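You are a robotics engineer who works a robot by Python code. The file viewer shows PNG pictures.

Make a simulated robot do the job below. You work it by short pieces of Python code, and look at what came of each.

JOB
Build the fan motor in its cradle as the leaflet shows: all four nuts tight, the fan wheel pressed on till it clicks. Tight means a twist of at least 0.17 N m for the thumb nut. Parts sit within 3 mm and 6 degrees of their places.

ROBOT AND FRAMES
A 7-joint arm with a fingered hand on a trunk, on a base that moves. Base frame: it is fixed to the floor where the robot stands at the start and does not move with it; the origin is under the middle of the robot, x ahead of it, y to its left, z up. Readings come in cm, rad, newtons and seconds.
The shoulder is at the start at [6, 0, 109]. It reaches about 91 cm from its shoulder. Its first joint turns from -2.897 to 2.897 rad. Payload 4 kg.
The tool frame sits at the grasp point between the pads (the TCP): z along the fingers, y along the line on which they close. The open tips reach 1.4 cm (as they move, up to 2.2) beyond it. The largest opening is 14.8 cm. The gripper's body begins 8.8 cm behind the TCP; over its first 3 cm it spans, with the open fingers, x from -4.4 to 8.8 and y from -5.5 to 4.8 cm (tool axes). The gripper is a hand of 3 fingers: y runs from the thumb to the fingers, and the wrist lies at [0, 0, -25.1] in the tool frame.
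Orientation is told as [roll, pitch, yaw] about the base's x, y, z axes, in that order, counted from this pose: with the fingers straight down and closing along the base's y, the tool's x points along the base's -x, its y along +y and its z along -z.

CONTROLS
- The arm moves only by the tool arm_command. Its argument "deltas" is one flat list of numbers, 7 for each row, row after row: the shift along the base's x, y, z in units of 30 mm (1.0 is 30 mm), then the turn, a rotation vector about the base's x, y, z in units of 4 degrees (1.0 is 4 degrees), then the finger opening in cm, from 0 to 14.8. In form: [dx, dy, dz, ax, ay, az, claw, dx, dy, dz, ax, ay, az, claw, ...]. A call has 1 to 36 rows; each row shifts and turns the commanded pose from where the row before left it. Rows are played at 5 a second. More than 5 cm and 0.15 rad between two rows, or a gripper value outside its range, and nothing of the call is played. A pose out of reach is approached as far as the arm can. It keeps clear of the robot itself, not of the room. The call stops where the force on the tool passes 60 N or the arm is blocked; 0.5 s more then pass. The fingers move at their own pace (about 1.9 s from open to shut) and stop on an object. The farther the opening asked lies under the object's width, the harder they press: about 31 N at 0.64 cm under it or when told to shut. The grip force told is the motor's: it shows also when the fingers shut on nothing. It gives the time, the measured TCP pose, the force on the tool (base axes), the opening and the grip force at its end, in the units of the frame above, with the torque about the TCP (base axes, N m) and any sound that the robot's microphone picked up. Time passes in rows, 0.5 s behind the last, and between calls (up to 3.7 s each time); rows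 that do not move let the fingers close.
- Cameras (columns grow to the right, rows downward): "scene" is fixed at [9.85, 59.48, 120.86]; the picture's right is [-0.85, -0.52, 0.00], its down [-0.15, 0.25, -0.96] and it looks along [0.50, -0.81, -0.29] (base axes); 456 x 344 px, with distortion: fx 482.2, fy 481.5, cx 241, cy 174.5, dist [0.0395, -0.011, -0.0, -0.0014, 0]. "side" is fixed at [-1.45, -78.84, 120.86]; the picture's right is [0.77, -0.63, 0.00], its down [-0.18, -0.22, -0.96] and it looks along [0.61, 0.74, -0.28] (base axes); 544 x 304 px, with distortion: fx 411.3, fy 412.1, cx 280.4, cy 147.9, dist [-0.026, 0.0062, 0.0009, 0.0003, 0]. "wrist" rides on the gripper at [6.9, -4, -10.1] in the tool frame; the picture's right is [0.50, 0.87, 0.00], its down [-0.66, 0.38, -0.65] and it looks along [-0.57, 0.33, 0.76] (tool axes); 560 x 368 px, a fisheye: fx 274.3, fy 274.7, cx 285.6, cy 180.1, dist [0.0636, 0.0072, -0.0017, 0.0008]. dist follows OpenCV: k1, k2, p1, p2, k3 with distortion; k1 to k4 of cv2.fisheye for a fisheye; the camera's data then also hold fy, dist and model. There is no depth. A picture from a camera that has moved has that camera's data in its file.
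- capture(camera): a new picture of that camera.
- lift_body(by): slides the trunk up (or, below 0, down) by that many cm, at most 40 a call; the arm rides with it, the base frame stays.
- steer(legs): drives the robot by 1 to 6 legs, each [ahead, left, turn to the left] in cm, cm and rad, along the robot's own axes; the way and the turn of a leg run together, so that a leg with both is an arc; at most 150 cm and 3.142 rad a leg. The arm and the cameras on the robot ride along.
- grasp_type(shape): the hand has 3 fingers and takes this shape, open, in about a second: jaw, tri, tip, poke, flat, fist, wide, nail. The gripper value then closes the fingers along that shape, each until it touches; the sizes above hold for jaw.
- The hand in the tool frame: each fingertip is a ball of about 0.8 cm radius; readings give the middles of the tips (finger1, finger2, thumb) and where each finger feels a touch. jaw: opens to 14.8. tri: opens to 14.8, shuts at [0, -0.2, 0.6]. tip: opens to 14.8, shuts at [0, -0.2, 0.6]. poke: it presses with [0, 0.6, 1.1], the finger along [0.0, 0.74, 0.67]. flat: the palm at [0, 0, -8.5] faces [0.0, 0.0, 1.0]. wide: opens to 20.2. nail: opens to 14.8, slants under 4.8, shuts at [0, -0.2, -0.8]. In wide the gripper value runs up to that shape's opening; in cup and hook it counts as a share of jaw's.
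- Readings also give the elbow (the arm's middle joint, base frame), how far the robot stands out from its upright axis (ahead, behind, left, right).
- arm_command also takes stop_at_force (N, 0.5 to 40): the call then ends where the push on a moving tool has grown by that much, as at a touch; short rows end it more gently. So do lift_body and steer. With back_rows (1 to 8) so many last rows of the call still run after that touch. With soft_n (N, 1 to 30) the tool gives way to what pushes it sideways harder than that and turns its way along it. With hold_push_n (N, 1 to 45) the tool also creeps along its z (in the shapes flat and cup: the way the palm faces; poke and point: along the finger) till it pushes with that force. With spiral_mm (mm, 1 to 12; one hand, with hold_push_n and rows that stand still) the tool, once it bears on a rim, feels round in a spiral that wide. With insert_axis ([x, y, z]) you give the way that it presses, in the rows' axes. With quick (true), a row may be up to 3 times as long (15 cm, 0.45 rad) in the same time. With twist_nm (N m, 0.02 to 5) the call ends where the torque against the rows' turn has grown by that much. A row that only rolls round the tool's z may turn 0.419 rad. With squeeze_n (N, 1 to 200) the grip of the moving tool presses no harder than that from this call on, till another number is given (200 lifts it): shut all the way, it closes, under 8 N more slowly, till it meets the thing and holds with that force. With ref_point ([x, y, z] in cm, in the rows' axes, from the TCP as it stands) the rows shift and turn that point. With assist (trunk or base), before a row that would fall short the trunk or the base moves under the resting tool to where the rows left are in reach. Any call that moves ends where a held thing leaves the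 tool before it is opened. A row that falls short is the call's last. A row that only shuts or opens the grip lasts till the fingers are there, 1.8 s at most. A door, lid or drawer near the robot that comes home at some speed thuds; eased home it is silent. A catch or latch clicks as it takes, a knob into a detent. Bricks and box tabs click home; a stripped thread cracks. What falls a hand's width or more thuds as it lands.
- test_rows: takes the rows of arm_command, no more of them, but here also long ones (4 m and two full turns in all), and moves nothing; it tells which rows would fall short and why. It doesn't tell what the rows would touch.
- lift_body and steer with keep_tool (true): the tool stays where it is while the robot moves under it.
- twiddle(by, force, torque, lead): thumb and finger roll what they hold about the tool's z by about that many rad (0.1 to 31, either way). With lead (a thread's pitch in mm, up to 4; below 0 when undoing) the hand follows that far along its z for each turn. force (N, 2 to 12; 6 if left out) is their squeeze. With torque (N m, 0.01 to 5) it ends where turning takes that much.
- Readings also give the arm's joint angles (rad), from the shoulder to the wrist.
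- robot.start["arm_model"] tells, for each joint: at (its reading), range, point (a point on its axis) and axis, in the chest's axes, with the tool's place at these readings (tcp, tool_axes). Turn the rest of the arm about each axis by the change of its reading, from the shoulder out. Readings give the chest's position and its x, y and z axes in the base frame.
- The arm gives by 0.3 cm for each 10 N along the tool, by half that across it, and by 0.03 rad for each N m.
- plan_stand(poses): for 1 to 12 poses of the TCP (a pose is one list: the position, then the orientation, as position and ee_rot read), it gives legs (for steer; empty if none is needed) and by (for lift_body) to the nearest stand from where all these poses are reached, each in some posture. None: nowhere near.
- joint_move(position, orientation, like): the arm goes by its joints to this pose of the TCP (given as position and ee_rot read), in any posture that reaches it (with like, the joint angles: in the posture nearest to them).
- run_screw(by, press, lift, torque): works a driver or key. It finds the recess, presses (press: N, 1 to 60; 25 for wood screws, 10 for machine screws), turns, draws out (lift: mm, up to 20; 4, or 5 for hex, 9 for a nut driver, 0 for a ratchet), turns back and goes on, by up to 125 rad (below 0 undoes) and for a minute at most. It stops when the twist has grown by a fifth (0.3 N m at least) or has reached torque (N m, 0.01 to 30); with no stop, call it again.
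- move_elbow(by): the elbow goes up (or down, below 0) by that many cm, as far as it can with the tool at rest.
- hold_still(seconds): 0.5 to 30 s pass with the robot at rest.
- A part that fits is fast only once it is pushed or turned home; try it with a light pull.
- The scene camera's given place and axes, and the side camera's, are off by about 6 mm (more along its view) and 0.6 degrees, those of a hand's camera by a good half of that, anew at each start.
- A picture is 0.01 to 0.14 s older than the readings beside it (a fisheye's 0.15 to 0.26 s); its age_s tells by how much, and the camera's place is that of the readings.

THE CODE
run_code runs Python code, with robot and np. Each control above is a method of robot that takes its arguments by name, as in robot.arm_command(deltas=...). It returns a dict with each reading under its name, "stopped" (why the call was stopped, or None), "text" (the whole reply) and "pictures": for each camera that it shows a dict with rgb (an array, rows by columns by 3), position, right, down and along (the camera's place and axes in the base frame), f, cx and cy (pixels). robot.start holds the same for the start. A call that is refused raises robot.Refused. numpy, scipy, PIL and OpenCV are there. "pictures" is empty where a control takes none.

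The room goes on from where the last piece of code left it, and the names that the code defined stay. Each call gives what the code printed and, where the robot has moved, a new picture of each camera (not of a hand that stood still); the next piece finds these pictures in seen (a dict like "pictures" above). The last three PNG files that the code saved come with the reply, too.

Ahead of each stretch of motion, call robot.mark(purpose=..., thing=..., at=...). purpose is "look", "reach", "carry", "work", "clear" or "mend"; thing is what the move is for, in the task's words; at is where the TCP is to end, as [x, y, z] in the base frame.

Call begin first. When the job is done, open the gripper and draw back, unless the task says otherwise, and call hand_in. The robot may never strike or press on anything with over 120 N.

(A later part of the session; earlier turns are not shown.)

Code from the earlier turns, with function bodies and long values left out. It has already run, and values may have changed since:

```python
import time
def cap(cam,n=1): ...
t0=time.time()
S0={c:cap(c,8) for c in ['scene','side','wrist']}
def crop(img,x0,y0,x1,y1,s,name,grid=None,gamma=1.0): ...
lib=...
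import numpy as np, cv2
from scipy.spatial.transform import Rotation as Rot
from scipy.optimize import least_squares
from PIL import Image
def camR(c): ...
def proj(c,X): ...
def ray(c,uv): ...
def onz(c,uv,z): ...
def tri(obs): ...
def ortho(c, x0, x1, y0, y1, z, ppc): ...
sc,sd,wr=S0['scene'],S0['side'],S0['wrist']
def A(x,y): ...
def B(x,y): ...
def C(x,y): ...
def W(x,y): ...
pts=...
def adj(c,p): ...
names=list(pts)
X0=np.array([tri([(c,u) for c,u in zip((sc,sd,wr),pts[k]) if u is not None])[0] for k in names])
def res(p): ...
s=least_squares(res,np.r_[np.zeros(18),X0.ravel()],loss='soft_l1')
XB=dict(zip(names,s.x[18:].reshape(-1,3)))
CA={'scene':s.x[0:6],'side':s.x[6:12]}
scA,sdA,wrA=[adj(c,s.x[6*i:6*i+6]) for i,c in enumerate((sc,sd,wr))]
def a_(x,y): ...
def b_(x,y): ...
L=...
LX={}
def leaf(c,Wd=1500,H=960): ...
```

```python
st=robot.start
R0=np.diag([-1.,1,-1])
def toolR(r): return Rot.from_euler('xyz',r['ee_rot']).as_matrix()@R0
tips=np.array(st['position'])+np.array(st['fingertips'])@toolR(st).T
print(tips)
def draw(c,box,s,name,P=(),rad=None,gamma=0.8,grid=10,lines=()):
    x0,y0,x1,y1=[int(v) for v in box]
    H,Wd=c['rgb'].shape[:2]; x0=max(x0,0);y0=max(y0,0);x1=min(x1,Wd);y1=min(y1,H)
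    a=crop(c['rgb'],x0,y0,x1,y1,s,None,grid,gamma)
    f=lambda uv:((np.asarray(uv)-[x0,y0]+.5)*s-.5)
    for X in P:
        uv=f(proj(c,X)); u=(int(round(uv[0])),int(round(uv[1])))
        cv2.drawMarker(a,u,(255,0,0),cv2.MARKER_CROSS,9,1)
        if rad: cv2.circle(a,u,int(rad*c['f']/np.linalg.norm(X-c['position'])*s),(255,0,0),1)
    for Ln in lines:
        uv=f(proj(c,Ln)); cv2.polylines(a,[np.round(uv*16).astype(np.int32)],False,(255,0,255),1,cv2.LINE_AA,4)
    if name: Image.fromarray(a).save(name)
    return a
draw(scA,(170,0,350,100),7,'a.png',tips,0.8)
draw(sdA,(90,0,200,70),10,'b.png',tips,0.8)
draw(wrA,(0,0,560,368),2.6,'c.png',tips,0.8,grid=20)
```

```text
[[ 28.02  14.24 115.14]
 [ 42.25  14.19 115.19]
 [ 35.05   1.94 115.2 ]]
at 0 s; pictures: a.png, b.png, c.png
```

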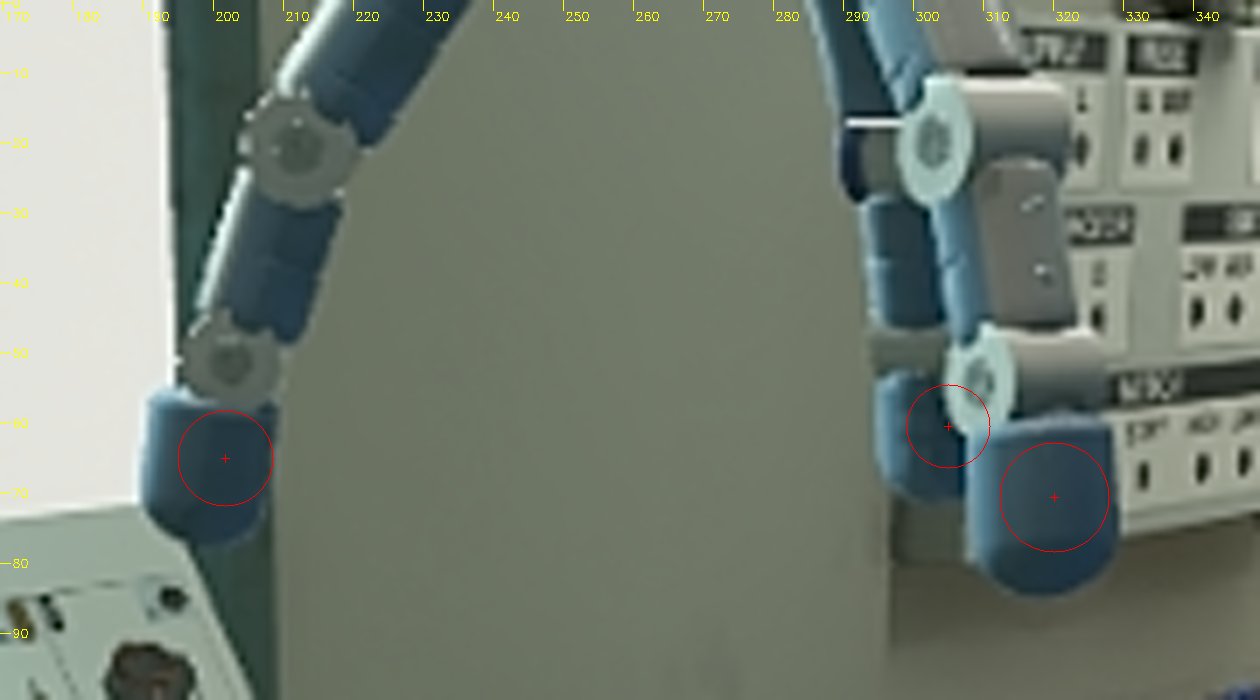

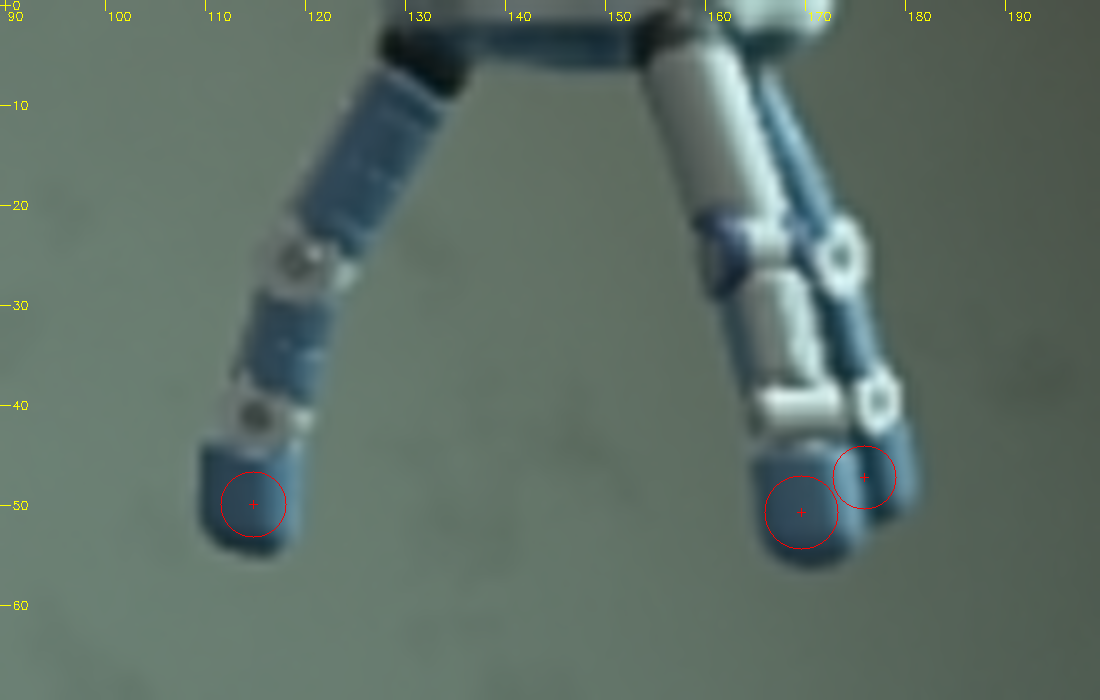

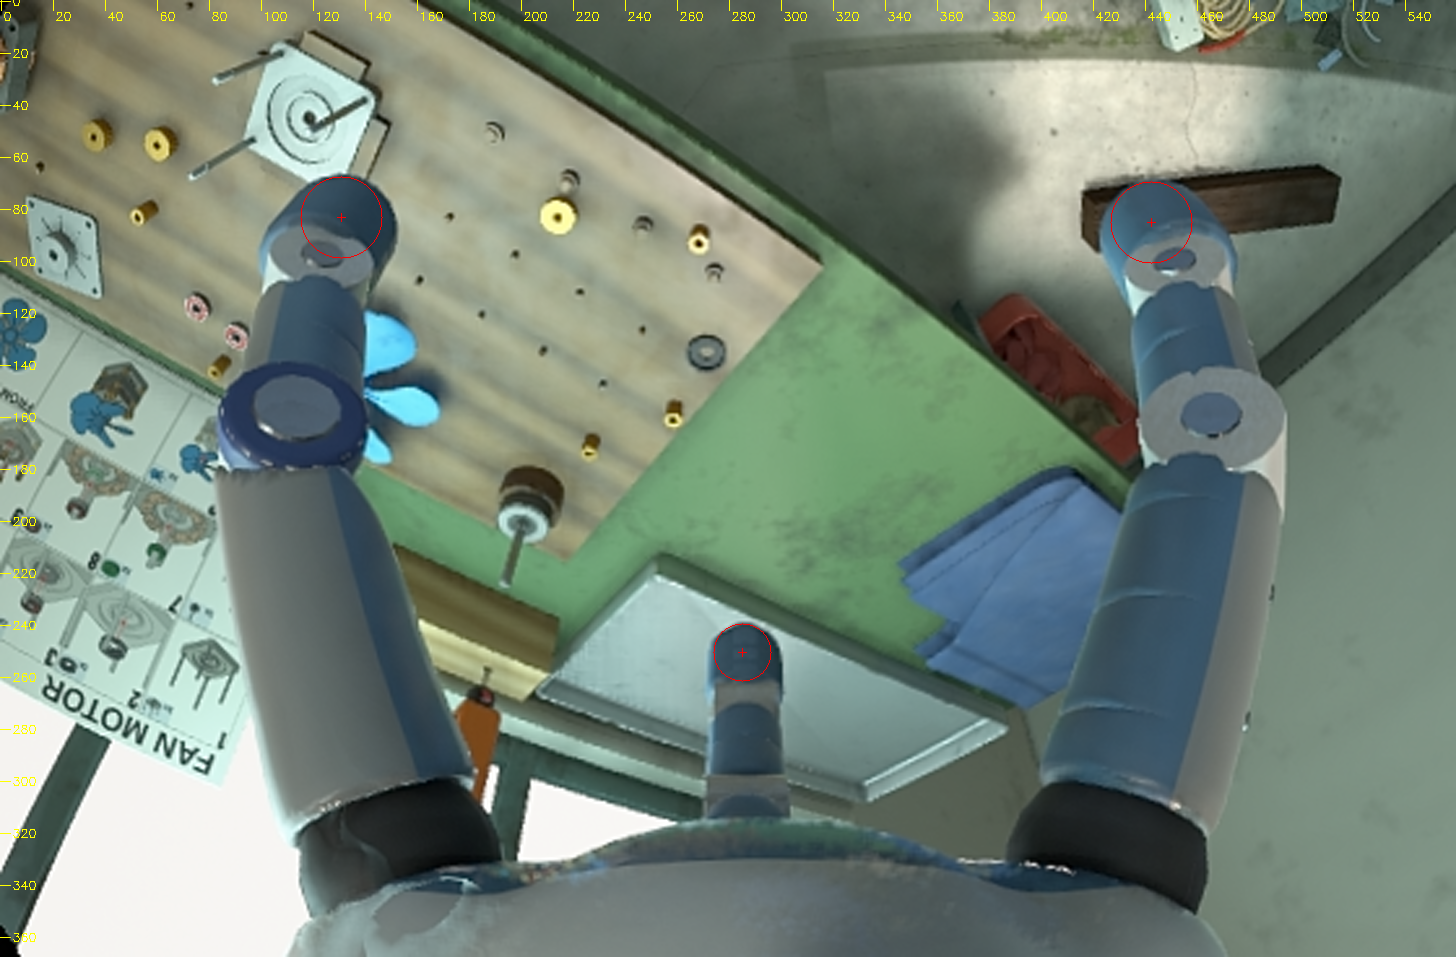

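```python
zs={'rotor_tip':93,'fan':88}
for k in ['cup','br1','br2','sp4','sp1','rotor_tip','cover','green','fan','stator','sp8']:
    X=XB[k].copy(); X[2]=zs.get(k,85.5)
    d=(X-np.array(st['position']))/3
    r=robot.test_rows(deltas=list(d)+[0,0,0,4]); print(k,r['text'][:400])
poses=[list(XB[k][:2])+[z,0,0,0] for k,z in [('cup',85),('sp4',86),('rotor_tip',92),('rotor_tip',100),('cover',86),('green',85),('green',97),('hole',85),('hole',106),('sp8',86)]]
print(robot.plan_stand(poses=poses)['text'])
# table edge, body
for uv in [(413,186),(360,230),(300,283),(240,338)]: print('edge',onz(scA,uv,81.9))
for uv in [(124,131),(160,165),(220,222),(300,298)]: print('edge',onz(sdA,uv,81.9))
for c,uv in [(sdA,(128,198)),(scA,(373,305))]:
    v=ray(c,uv); p=c['position']; t=-(p[:2]@v[:2])/(v[:2]@v[:2]); print('body',p+t*v,np.linalg.norm((p+t*v)[:2]))
draw(sdA,(0,0,300,304),4,'a.png',grid=20);draw(scA,(220,150,456,344),5,'b.png',grid=20);
```

```text
cup every row is in reach
fingertips at the last pose, as now bent (base frame): [[45.1, 21.1, 85.0], [59.3, 21.1, 85.0], [52.2, 8.8, 85.0]]
br1 every row is in reach
fingertips at the last pose, as now bent (base frame): [[59.9, -16.1, 85.0], [74.1, -16.1, 85.0], [67.0, -28.4, 85.0]]
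br2 every row is in reach
fingertips at the last pose, as now bent (base frame): [[60.9, -12.3, 85.0], [75.1, -12.3, 85.0], [68.0, -24.6, 85.0]]
sp4 would fall short: row 1 (row 1: the arm is stretched; short by 1.8 cm and 0.0 rad; no clear posture reaches the last pose from here; it does with the base 10.0 cm ahead and 0.0 to the left; it does with the tool turned by [0.0, -0.262, 0.0] rad about the base axes; with assist the robot looks for a place from which the rows are in reach)
fingertips at the last pose, as now bent (base frame): [[64.
sp1 every row is in reach
fingertips at the last pose, as now bent (base frame): [[56.6, 17.1, 85.0], [70.8, 17.1, 85.0], [63.7, 4.8, 85.0]]
rotor_tip would fall short: row 1 (row 1: the arm is stretched; short by 0.6 cm and 0.0 rad; the last pose is in reach with the trunk moved by 5.0 cm; with assist the robot looks for a place from which the rows are in reach)
fingertips at the last pose, as now bent (base frame): [[64.2, 14.8, 92.5], [78.4, 14.8, 92.5], [71.3, 2.5, 92.5]]
cover would fall short: row 1 (row 1: the arm is stretched; short by 4.8 cm and 0.0 rad; no clear posture reaches the last pose from here; it does with the base 10.0 cm ahead and 0.0 to the left; it does with the tool turned by [0.0, -0.524, 0.0] rad about the base axes; with assist the robot looks for a place from which the rows are in reach)
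fingertips at the last pose, as now bent (base frame): [[60.
green would fall short: row 1 (row 1: the arm is stretched; short by 7.7 cm and 0.0 rad; no clear posture reaches the last pose from here; it does with the base 20.0 cm ahead and 0.0 to the left; it does with the tool turned by [-0.367, -0.367, 0.0] rad about the base axes; with assist the robot looks for a place from which the rows are in reach)
fingertips at the last pose, as now bent (base frame): [[
fan every row is in reach
fingertips at the last pose, as now bent (base frame): [[60.0, -1.9, 87.5], [74.2, -1.9, 87.5], [67.1, -14.2, 87.5]]
stator every row is in reach
fingertips at the last pose, as now bent (base frame): [[44.8, -36.6, 85.0], [59.0, -36.6, 85.0], [51.9, -48.9, 85.0]]
sp8 every row is in reach
fingertips at the last pose, as now bent (base frame): [[31.0, -32.0, 85.0], [45.2, -32.0, 85.0], [38.1, -44.3, 85.0]]
legs: [[15.0, -15.0, 0.0]]
by: 0.0
edge [ 31.686 -58.072  81.9  ]
edge [ 34.402 -25.388  81.9  ]
edge [35.98 -1.14 81.9 ]
edge [36.84  15.114 81.9  ]
edge [47.452 75.308 81.9  ]
edge [41.836 29.152 81.9  ]
edge [ 36.698 -12.289  81.9  ]
edge [ 33.129 -40.663  81.9  ]
body [20.848 -6.43  89.551] 21.817066034785313
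body [23.111  5.706 85.938] 23.80471349612107
at 0 s; pictures: scene, wrist, side, a.png, b.png
```

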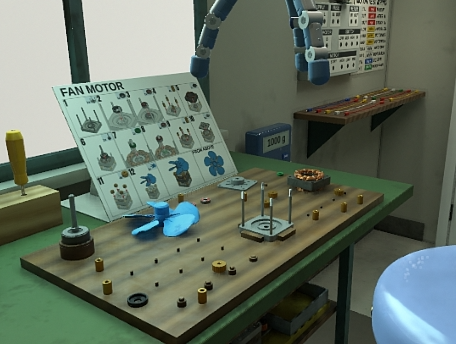

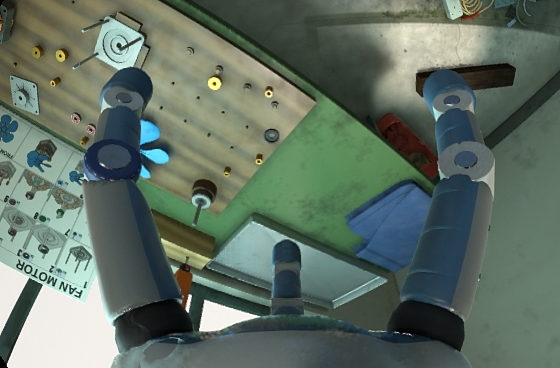

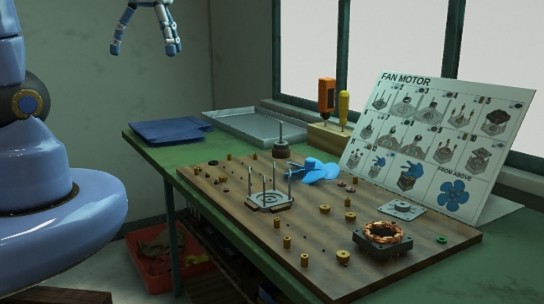

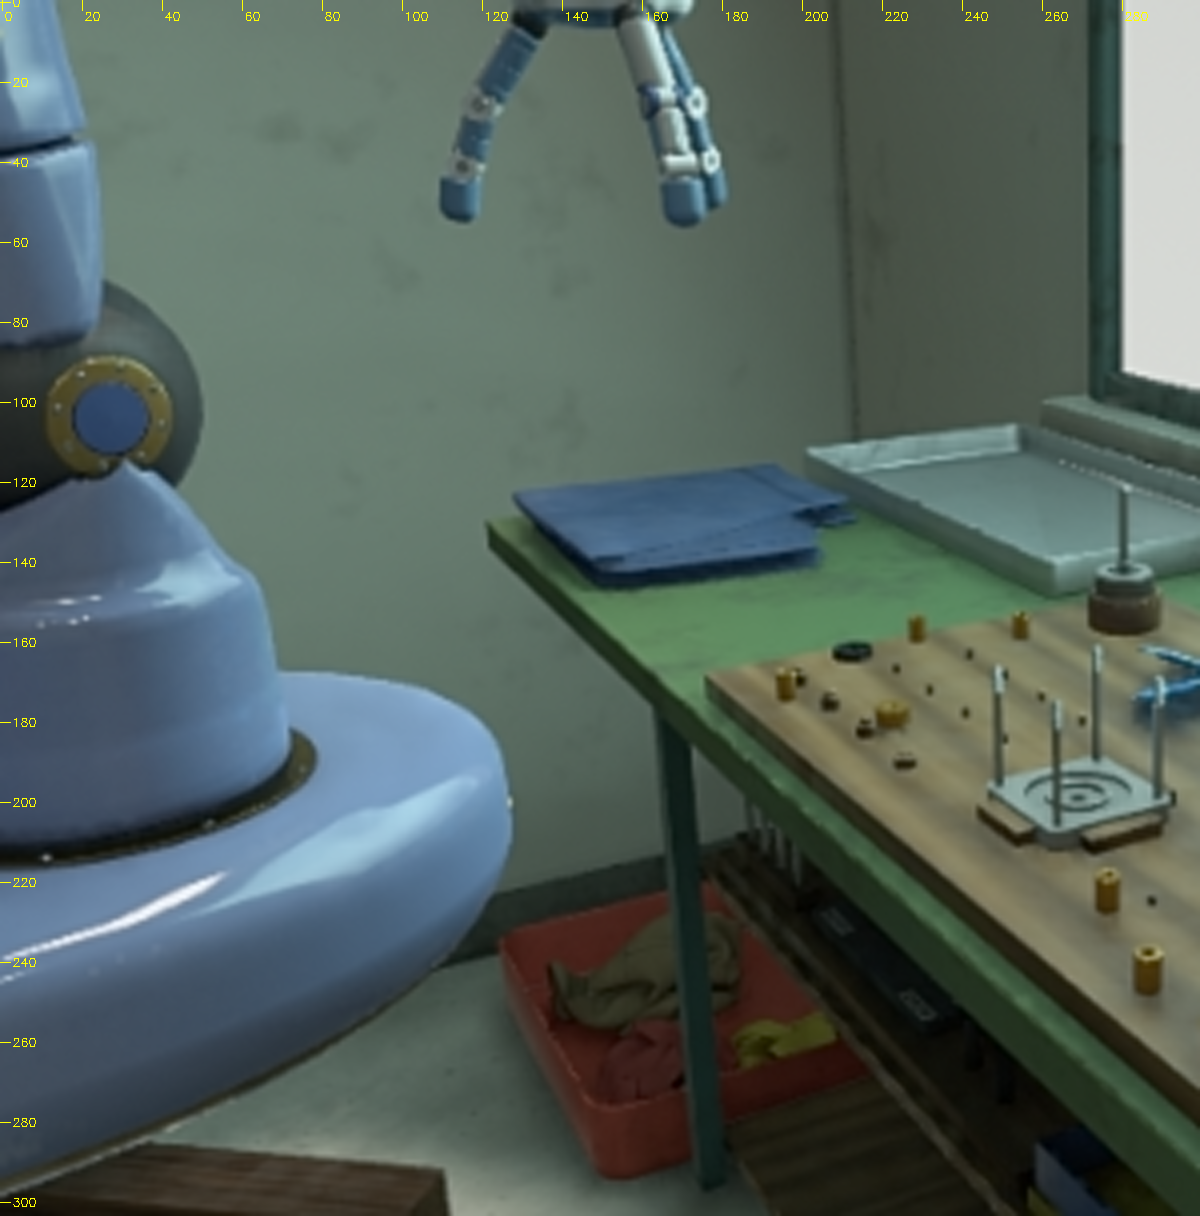

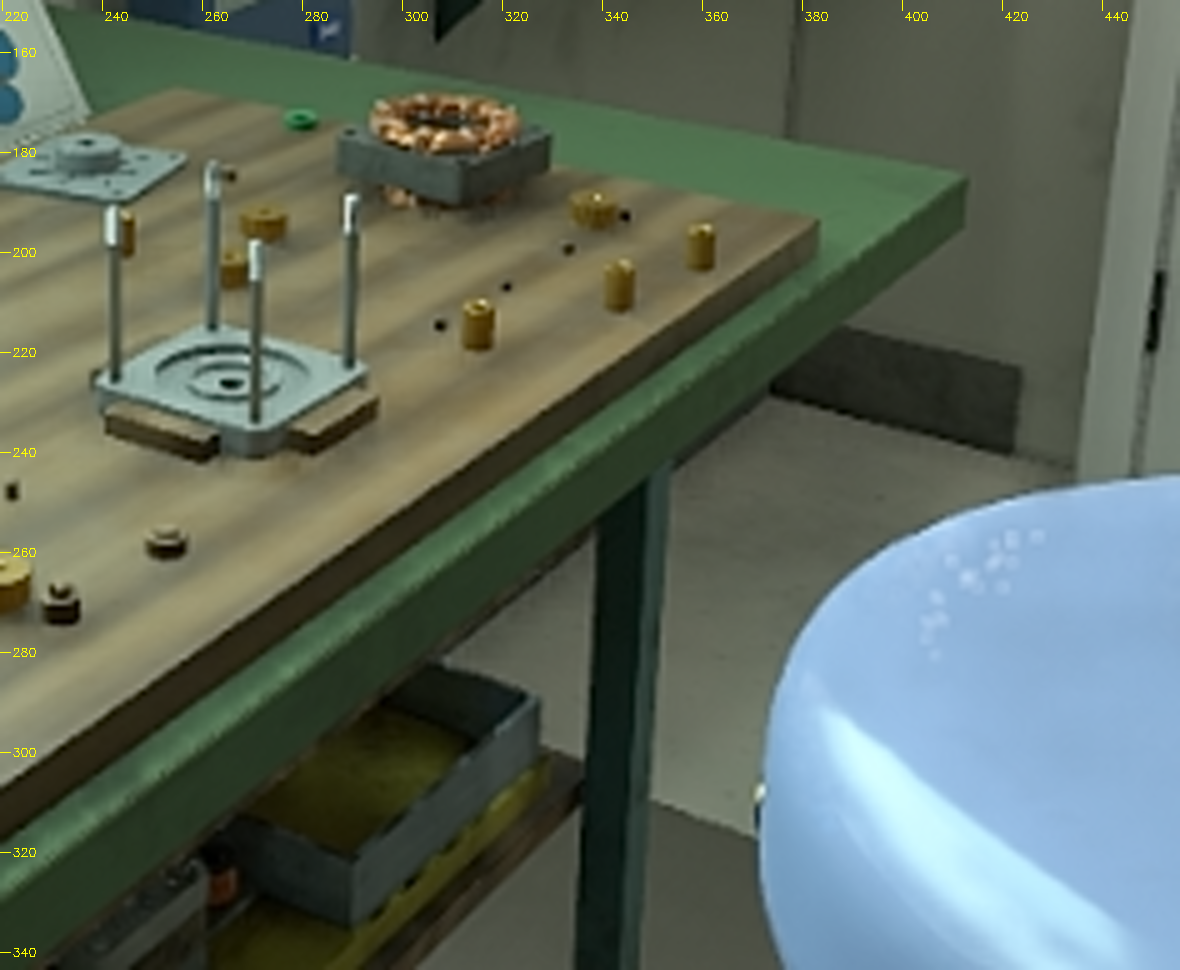

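```python
lib2=r'''
import pickle
R0=np.diag([-1.,1,-1])
LOG=[]; VIEWS=[]
STATE={'r':None,'cmd':None,'yaw':0.0,'open':14.8}
def toolR(r): return Rot.from_euler('xyz',r['ee_rot']).as_matrix()@R0
def tipsW(r=None):
    r=r or STATE['r']; return np.array(r['position'])+np.array(r['fingertips'])@toolR(r).T
def note(r,show=True):
    STATE['r']=r; LOG.append({k:v for k,v in r.items() if k!='pictures'})
    if show:
        skip=('elbow','trunk travel','robot x','stands out','chest','joint angles')
        print(' | '.join(l for l in r['text'].split('\n') if not l.startswith(skip)))
    return r
def view(tag,n=3,cams=('wrist',),nf=2):
    v={'tag':tag,'r':{k:x for k,x in STATE['r'].items() if k!='pictures'}}
    for c in cams: v[c]=cap(c,n if c=='wrist' else nf)
    VIEWS.append(v); pickle.dump(v,open('view%03d.pkl'%(len(VIEWS)-1),'wb'))
    print('view',len(VIEWS)-1,tag); return v
'''
open('lib2.py','w').write(lib2); exec(lib2)
note(robot.start,False)
VIEWS.append({'tag':'start','r':{k:x for k,x in robot.start.items() if k!='pictures'},**S0})
robot.mark(purpose='reach',thing='black cup (stand from which all parts are in reach)',at=[40.6,1.1,115.8])
r=note(robot.steer(legs=[[5.5,-9,0]]),False); print(r['text'])
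r=note(robot.grasp_type(shape='tip'))
v=view('after steer',4,('wrist','scene','side'),3)
```

```text
t: 1.6
position: [40.65, 1.31, 115.8]
ee_rot: [0.0, 0.0, 0.0]
force: [1.0, 0.0, -0.2]
ft_torque: [0.02, 0.0, -0.02]
opening: 14.8
gripper_force: 0.0
shape: jaw
fingertips: [[7.07, 4.14, 0.62], [-7.16, 4.09, 0.57], [0.04, -8.16, 0.56]]
joint angles: [-0.312, -0.157, 0.019, 1.897, 0.003, 1.4, -1.241]
elbow: [9.75, -9.35, 142.81]
trunk travel left (down, up): [-52.5, 6.5]
robot x, y, heading: [5.14, -8.83, -0.002]
stands out: [43.4, 33.7, 31.6, 31.7]
chest position: [5.4, -8.85, 109.03]
chest axes: [[1.0, 0.0001, 0.0001], [-0.0001, 1.0, -0.0003], [-0.0001, 0.0003, 1.0]]
t: 2.5 | position: [40.65, 1.32, 115.8] | ee_rot: [0.0, 0.0, 0.0] | force: [1.2, -0.4, -0.5] | ft_torque: [0.0, 0.02, 0.02] | opening: 14.8 | gripper_force: 0.0 | shape: tip | fingertips: [[7.07, 4.14, 0.62], [-7.16, 4.09, 0.57], [0.04, -8.16, 0.56]]
view 1 after steer
at 2 s; pictures: scene, wrist, side
```

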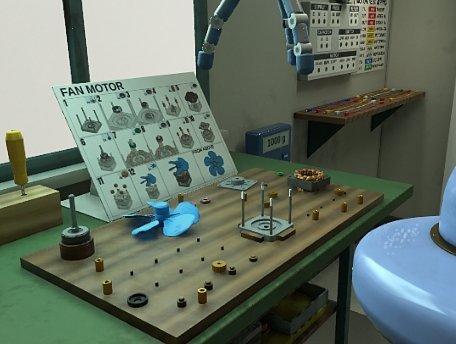

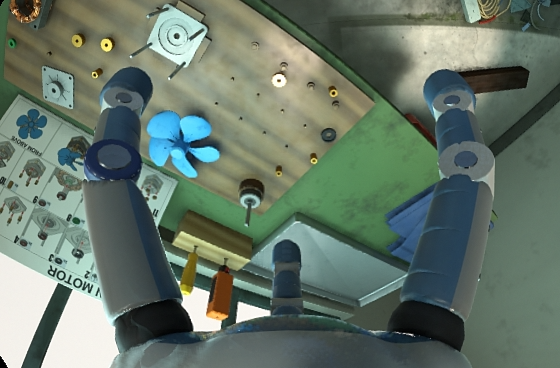

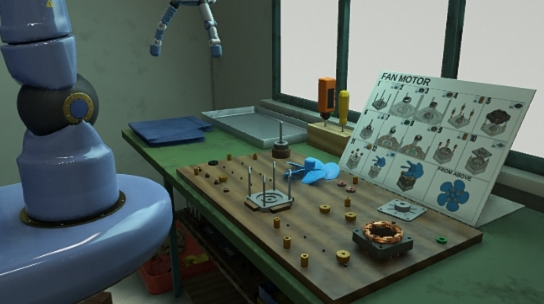

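```python
lib3=r'''
def yawR(y): return Rot.from_euler('z',y,degrees=True)
def curpose():
    r=STATE['r']; return np.array(r['position'],float),Rot.from_euler('xyz',r['ee_rot'])
def plan(wps,p0=None,R_0=None,o0=None,v=20.,w=36.,acc=45.,rnd=2.5):
    """wps: list of dict(p, yaw or R, o, v). Smooth rows through the waypoints."""
    if p0 is None: p0,R_0=curpose()
    if o0 is None: o0=STATE['open']
    Ps=[np.array(p0,float)]; Rs=[R_0]; Os=[o0]; Vs=[]
    for q in wps:
        Ps.append(np.array(q.get('p',Ps[-1]),float)); Rs.append(q['R'] if 'R' in q else yawR(q['yaw']) if 'yaw' in q else Rs[-1])
        Os.append(q.get('o',Os[-1])); Vs.append(q.get('v',v))
    # dense sampling in an arc parameter
    D=[]; rv=[np.zeros(3)]
    for i,q in enumerate(wps):
        d=(Rs[i+1]*Rs[i].inv()).as_rotvec()
        if q.get('long'): d=d-d/np.linalg.norm(d)*2*np.pi
        rv.append(rv[-1]+d)
    S=[0]
    for i in range(len(wps)):
        S.append(S[-1]+max(np.linalg.norm(Ps[i+1]-Ps[i]),np.degrees(np.linalg.norm(rv[i+1]-rv[i]))/w*Vs[i],abs(Os[i+1]-Os[i])/7.5*Vs[i] ,1e-3))
    S=np.array(S); n=max(int(S[-1]/0.02),20); s=np.linspace(0,S[-1],n)
    Q=np.c_[np.array(Ps),np.array(rv),np.array(Os)]
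    Y=np.stack([np.interp(s,S,Q[:,j]) for j in range(7)],1)
    for i in range(1,len(wps)):
        h=min(wps[i-1].get('rnd',rnd),(S[i]-S[i-1])/2,(S[i+1]-S[i])/2)
        if h<=0: continue
        m=np.abs(s-S[i])<h; t=((s[m]-S[i]+h)/(2*h))[:,None]
        a=Q[i]+(Q[i-1]-Q[i])*h/(S[i]-S[i-1]); b=Q[i]+(Q[i+1]-Q[i])*h/(S[i+1]-S[i])
        Y[m]=(1-t)**2*a+2*t*(1-t)*Q[i]+t*t*b
    vl=np.array(Vs)[np.clip(np.searchsorted(S,s)-1,0,len(Vs)-1)].astype(float); vl[0]=vl[-1]=0.3; ds=s[1]-s[0]
    for i in range(1,n): vl[i]=min(vl[i],np.sqrt(vl[i-1]**2+2*acc*ds))
    for i in range(n-2,-1,-1): vl[i]=min(vl[i],np.sqrt(vl[i+1]**2+2*acc*0.6*ds))
    T=np.r_[0,np.cumsum(ds/((vl[1:]+vl[:-1])/2))]; N=max(int(np.ceil(T[-1]/0.2)),1)
    Z=np.stack([np.interp(np.linspace(0,T[-1],N+1),T,Y[:,j]) for j in range(7)],1)
    d=np.diff(Z,axis=0)
    rows=np.c_[d[:,:3]/3,np.degrees(d[:,3:6])/4,np.clip(Z[1:,6],0,14.8)]
    return rows,Ps[-1],Rs[-1]
def send(rows,show=True,**kw):
    rows=np.asarray(rows,float).reshape(-1,7)
    r=robot.arm_command(deltas=[float(round(x,5)) for x in rows.ravel()],**kw)
    STATE['open']=float(rows[-1,6]); return note(r,show)
def go(wps,still=0,show=True,pk={},fromcmd=False,**kw):
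    if fromcmd: pk=dict(pk,p0=STATE['cmd'][0],R_0=STATE['cmd'][1])
    rows,p,R=plan(wps,**pk)
    if still: rows=np.r_[rows,[[0]*6+[rows[-1,6]]]*still]
    assert len(rows)<=36,len(rows)
    t=robot.test_rows(deltas=[float(x) for x in rows.ravel()])['text']
    if not t.startswith('every row'): print('TEST:',t); raise RuntimeError('reach')
    r=send(rows,show,**kw); STATE['cmd']=(p,R)
    if show: print('rows',len(rows),'err',np.round(np.array(r['position'])-p,2),'rot err deg',np.round(np.degrees((curpose()[1]*R.inv()).as_rotvec()),2))
    return r
'''
open('lib3.py','w').write(lib3); exec(lib3)
robot.mark(purpose='reach',thing='black cup',at=[52.1,17,84.8])
r=go([dict(p=[51.0,15.6,95],yaw=-37,o=4.6)])
v=view('above cup',4,('wrist','scene','side'),3)
T=tipsW()
u=proj(scA,T.mean(0)); draw(adj(v['scene'],CA['scene']),(u[0]-70,u[1]-130,u[0]+70,u[1]+30),6,'a.png',T,0.8)
u=proj(sdA,T.mean(0)); draw(adj(v['side'],CA['side']),(u[0]-40,u[1]-60,u[0]+40,u[1]+20),10,'b.png',T,0.8)
draw(v['wrist'],(0,0,560,368),2.6,'c.png',T,0.8,grid=20);
```

```text
t: 4.9 | position: [50.91, 15.59, 94.89] | ee_rot: [-0.003, -0.004, -0.646] | force: [0.5, -0.4, 0.2] | ft_torque: [-0.04, -0.01, 0.0] | opening: 4.64 | gripper_force: 0.0 | shape: tip | fingertips: [[2.14, 1.17, 0.36], [-2.11, 1.18, 0.51], [-0.06, -3.11, 0.5]] | joints allow a turn about the tool's z of: [4.189, -3.491]
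rows 10 err [-0.09 -0.01 -0.11] rot err deg [-0.28 -0.08 -0.01]
view 2 above cup
at 5 s; pictures: scene, wrist, side, a.png, b.png, c.png
```

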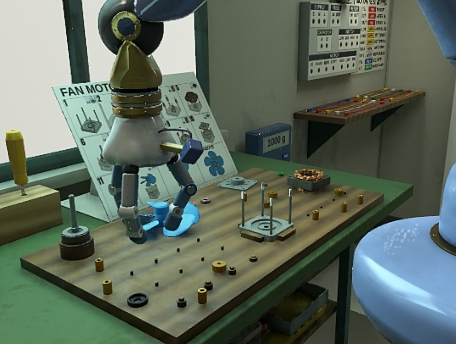

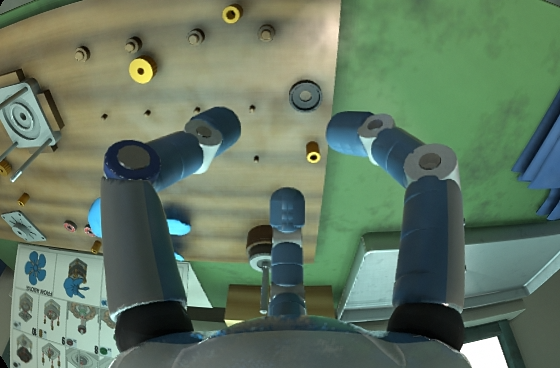

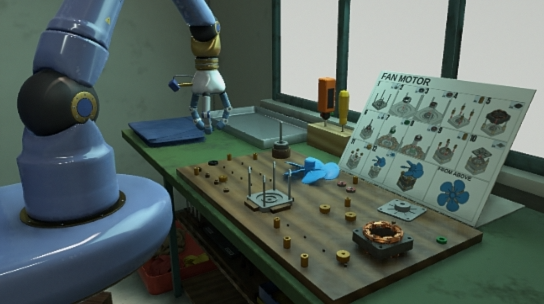

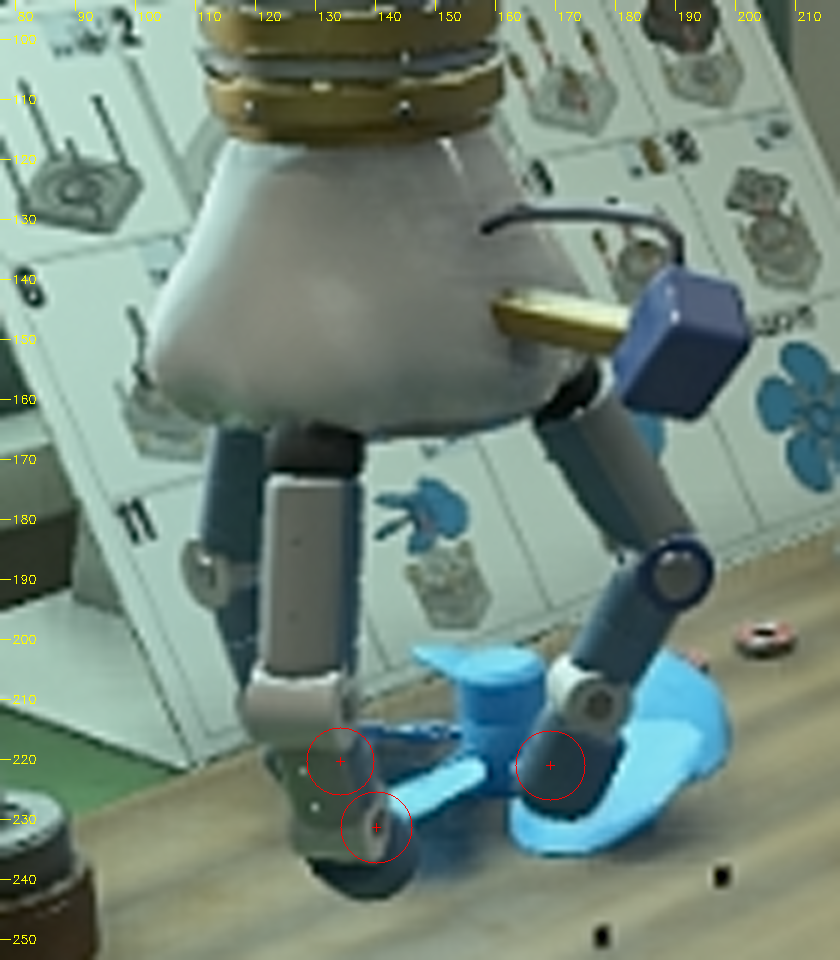

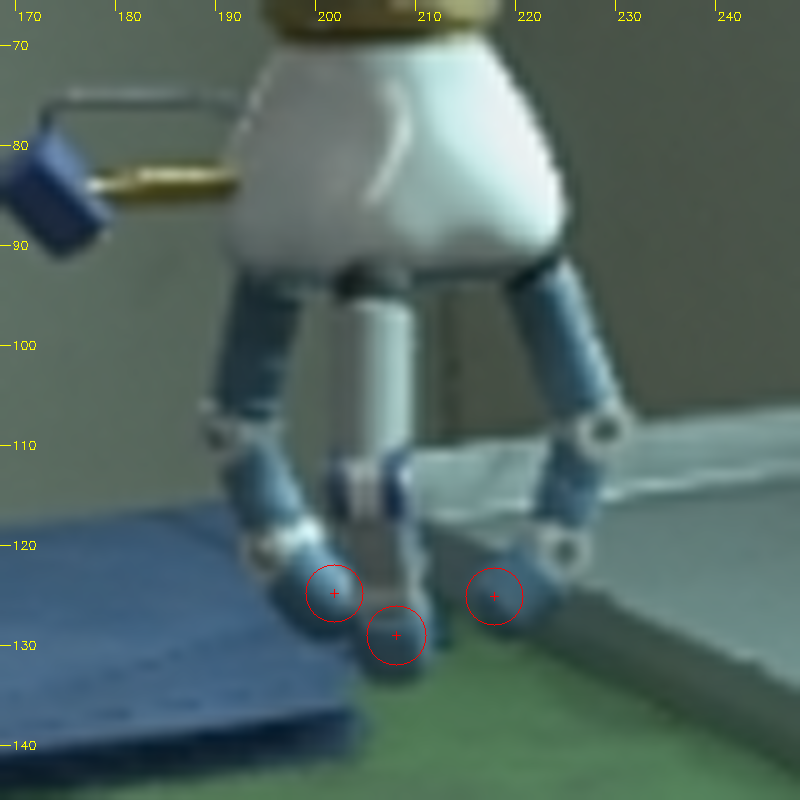

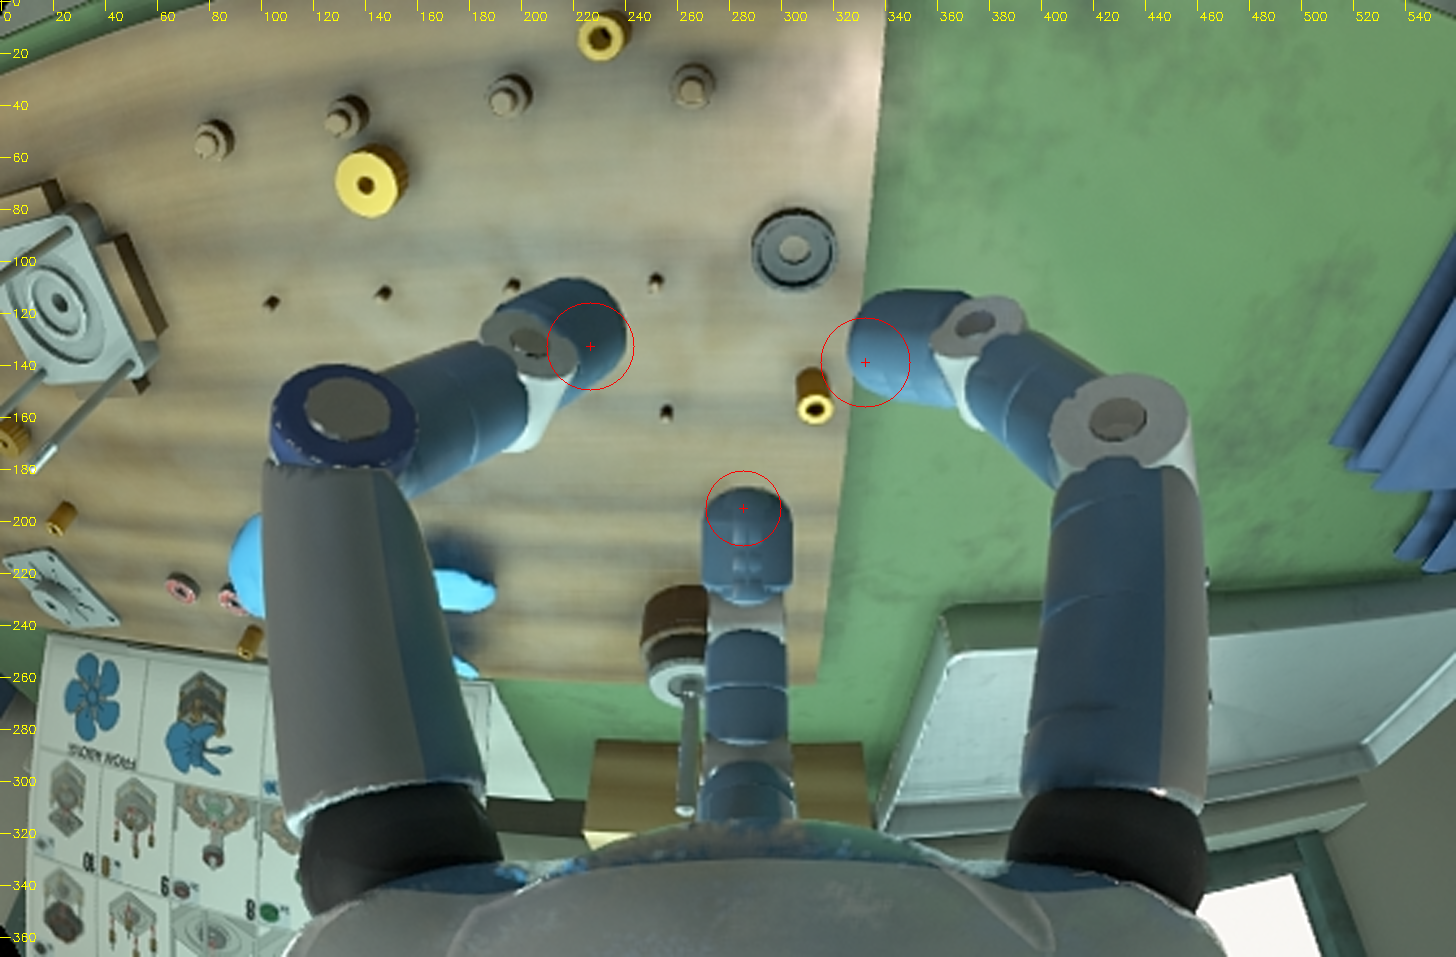

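```python
lib4=r'''
HE=np.zeros(6)
def wadj(c,he=None):
    he=HE if he is None else he
    c=dict(c); R=camR(c); c['position']=np.asarray(c['position'])+he[:3]@R
    R=Rot.from_rotvec(he[3:]).as_matrix()@R; c['right'],c['down'],c['along']=R; return c
def cam(i,name='wrist'):
    v=VIEWS[i]; return wadj(v['wrist']) if name=='wrist' else adj(v[name],CA[name])
def samp(c,X):
    sh=X.shape[:-1]; uv=proj(c,X.reshape(-1,3)).reshape(sh+(2,)).astype(np.float32)
    return cv2.remap(np.asarray(c['rgb'],np.float32),uv[...,0],uv[...,1],cv2.INTER_CUBIC)
def fitcircle(c,X,r,tol=0.12,sign=0,arc=None,fixr=False,ch=None,it=3):
    """edge fit of a level circle; sign +1: brighter outside"""
    X=np.array(X,float); r0=r
    a=np.radians(np.linspace(0,360,72,endpoint=False) if arc is None else np.concatenate([np.linspace(p,q,max(int(abs(q-p)/4),3)) for p,q in np.reshape(arc,(-1,2))]))
    for k in range(it):
        t=np.linspace(-tol,tol,41); rr=np.maximum(r+t,0.0)
        P=X+np.stack([np.cos(a)[:,None]*rr,np.sin(a)[:,None]*rr,0*a[:,None]*rr],-1)
        I=samp(c,P); I=I.mean(-1) if ch is None else I@np.array(ch,np.float32)
        I=cv2.GaussianBlur(I,(5,1),1.0); G=np.gradient(I,axis=1); G=np.abs(G) if sign==0 else G*sign
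        G[:,:2]=0;G[:,-2:]=0
        j=G.argmax(1); w=G.max(1); 
        Gm=np.clip(G-0.6*w[:,None],0,None)*(np.abs(np.arange(41)-j[:,None])<8); e=(Gm*rr).sum(1)/(Gm.sum(1)+1e-9)
        ok=w>0.25*np.percentile(w,75); E=X[:2]+np.c_[np.cos(a)*e,np.sin(a)*e]
        f=lambda p:(np.linalg.norm(E[ok]-p[:2],axis=1)-(r0 if fixr else p[2]))
        s=least_squares(f,[X[0],X[1],r],loss='cauchy',f_scale=0.02); X[:2]=s.x[:2]; r=r0 if fixr else s.x[2]
        tol*=0.8
    return X,r,float(np.median(np.abs(s.fun)))
def circ(X,r,n=48):
    a=np.linspace(0,2*np.pi,n+1); return np.asarray(X,float)+np.c_[np.cos(a)*r,np.sin(a)*r,0*a]
def patch(c,X,h,size=240,circles=(),label='',gamma=0.8,tick=None):
    ppc=size/(2*h); a=ortho(c,X[0]-h,X[0]+h+1e-9,X[1]-h,X[1]+h+1e-9,X[2],ppc)
    a=(255*(a/255.)**gamma).astype(np.uint8); a=cv2.resize(a,(size,size))
    f=lambda P:np.c_[(X[1]+h-P[:,1])*ppc-.5,(X[0]+h-P[:,0])*ppc-.5]
    for C_,r in circles:
        P=onz(c,proj(c,circ(C_,r)),X[2]); cv2.polylines(a,[np.round(f(P)*16).astype(np.int32)],False,(255,0,255),1,cv2.LINE_AA,4)
    cv2.drawMarker(a,(size//2,size//2),(255,0,0),cv2.MARKER_CROSS,8,1); cv2.putText(a,label,(3,14),0,0.45,(255,255,255),1)
    return a
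def mont(ims,n,name):
    h=max(i.shape[0] for i in ims); w=max(i.shape[1] for i in ims); m=(len(ims)+n-1)//n
    M=np.zeros((h*m,w*n,3),np.uint8)
    for k,i in enumerate(ims): M[k//n*h:k//n*h+i.shape[0],k%n*w:k%n*w+i.shape[1]]=i
    Image.fromarray(M).save(name)
'''
open('lib4.py','w').write(lib4); exec(lib4)
HE=np.r_[camR(wr)@s.x[12:15], -(camR(wr)@s.x[15:18])]
print(HE, proj(wadj(wr),XB['cup'])-proj(wrA,XB['cup']))
ks=['sp1','sp2','sp3','sp4','sp5','nut1','nut2','nut3','cup','br1','br2','cover','hole','green','stud_nl','stud_nr','stud_fr','stud_fl','rotor_tip','fan','stator']
for i,n in zip(range(3),'abc'):
    mont([patch(cam(i),XB[k],1.8,200,label=k) for k in ks],7,n+'.png')
```

```text
[-0.065  0.274 -0.36   0.002 -0.002  0.001] [0. 0.]
at 5 s; pictures: a.png, b.png, c.png
```

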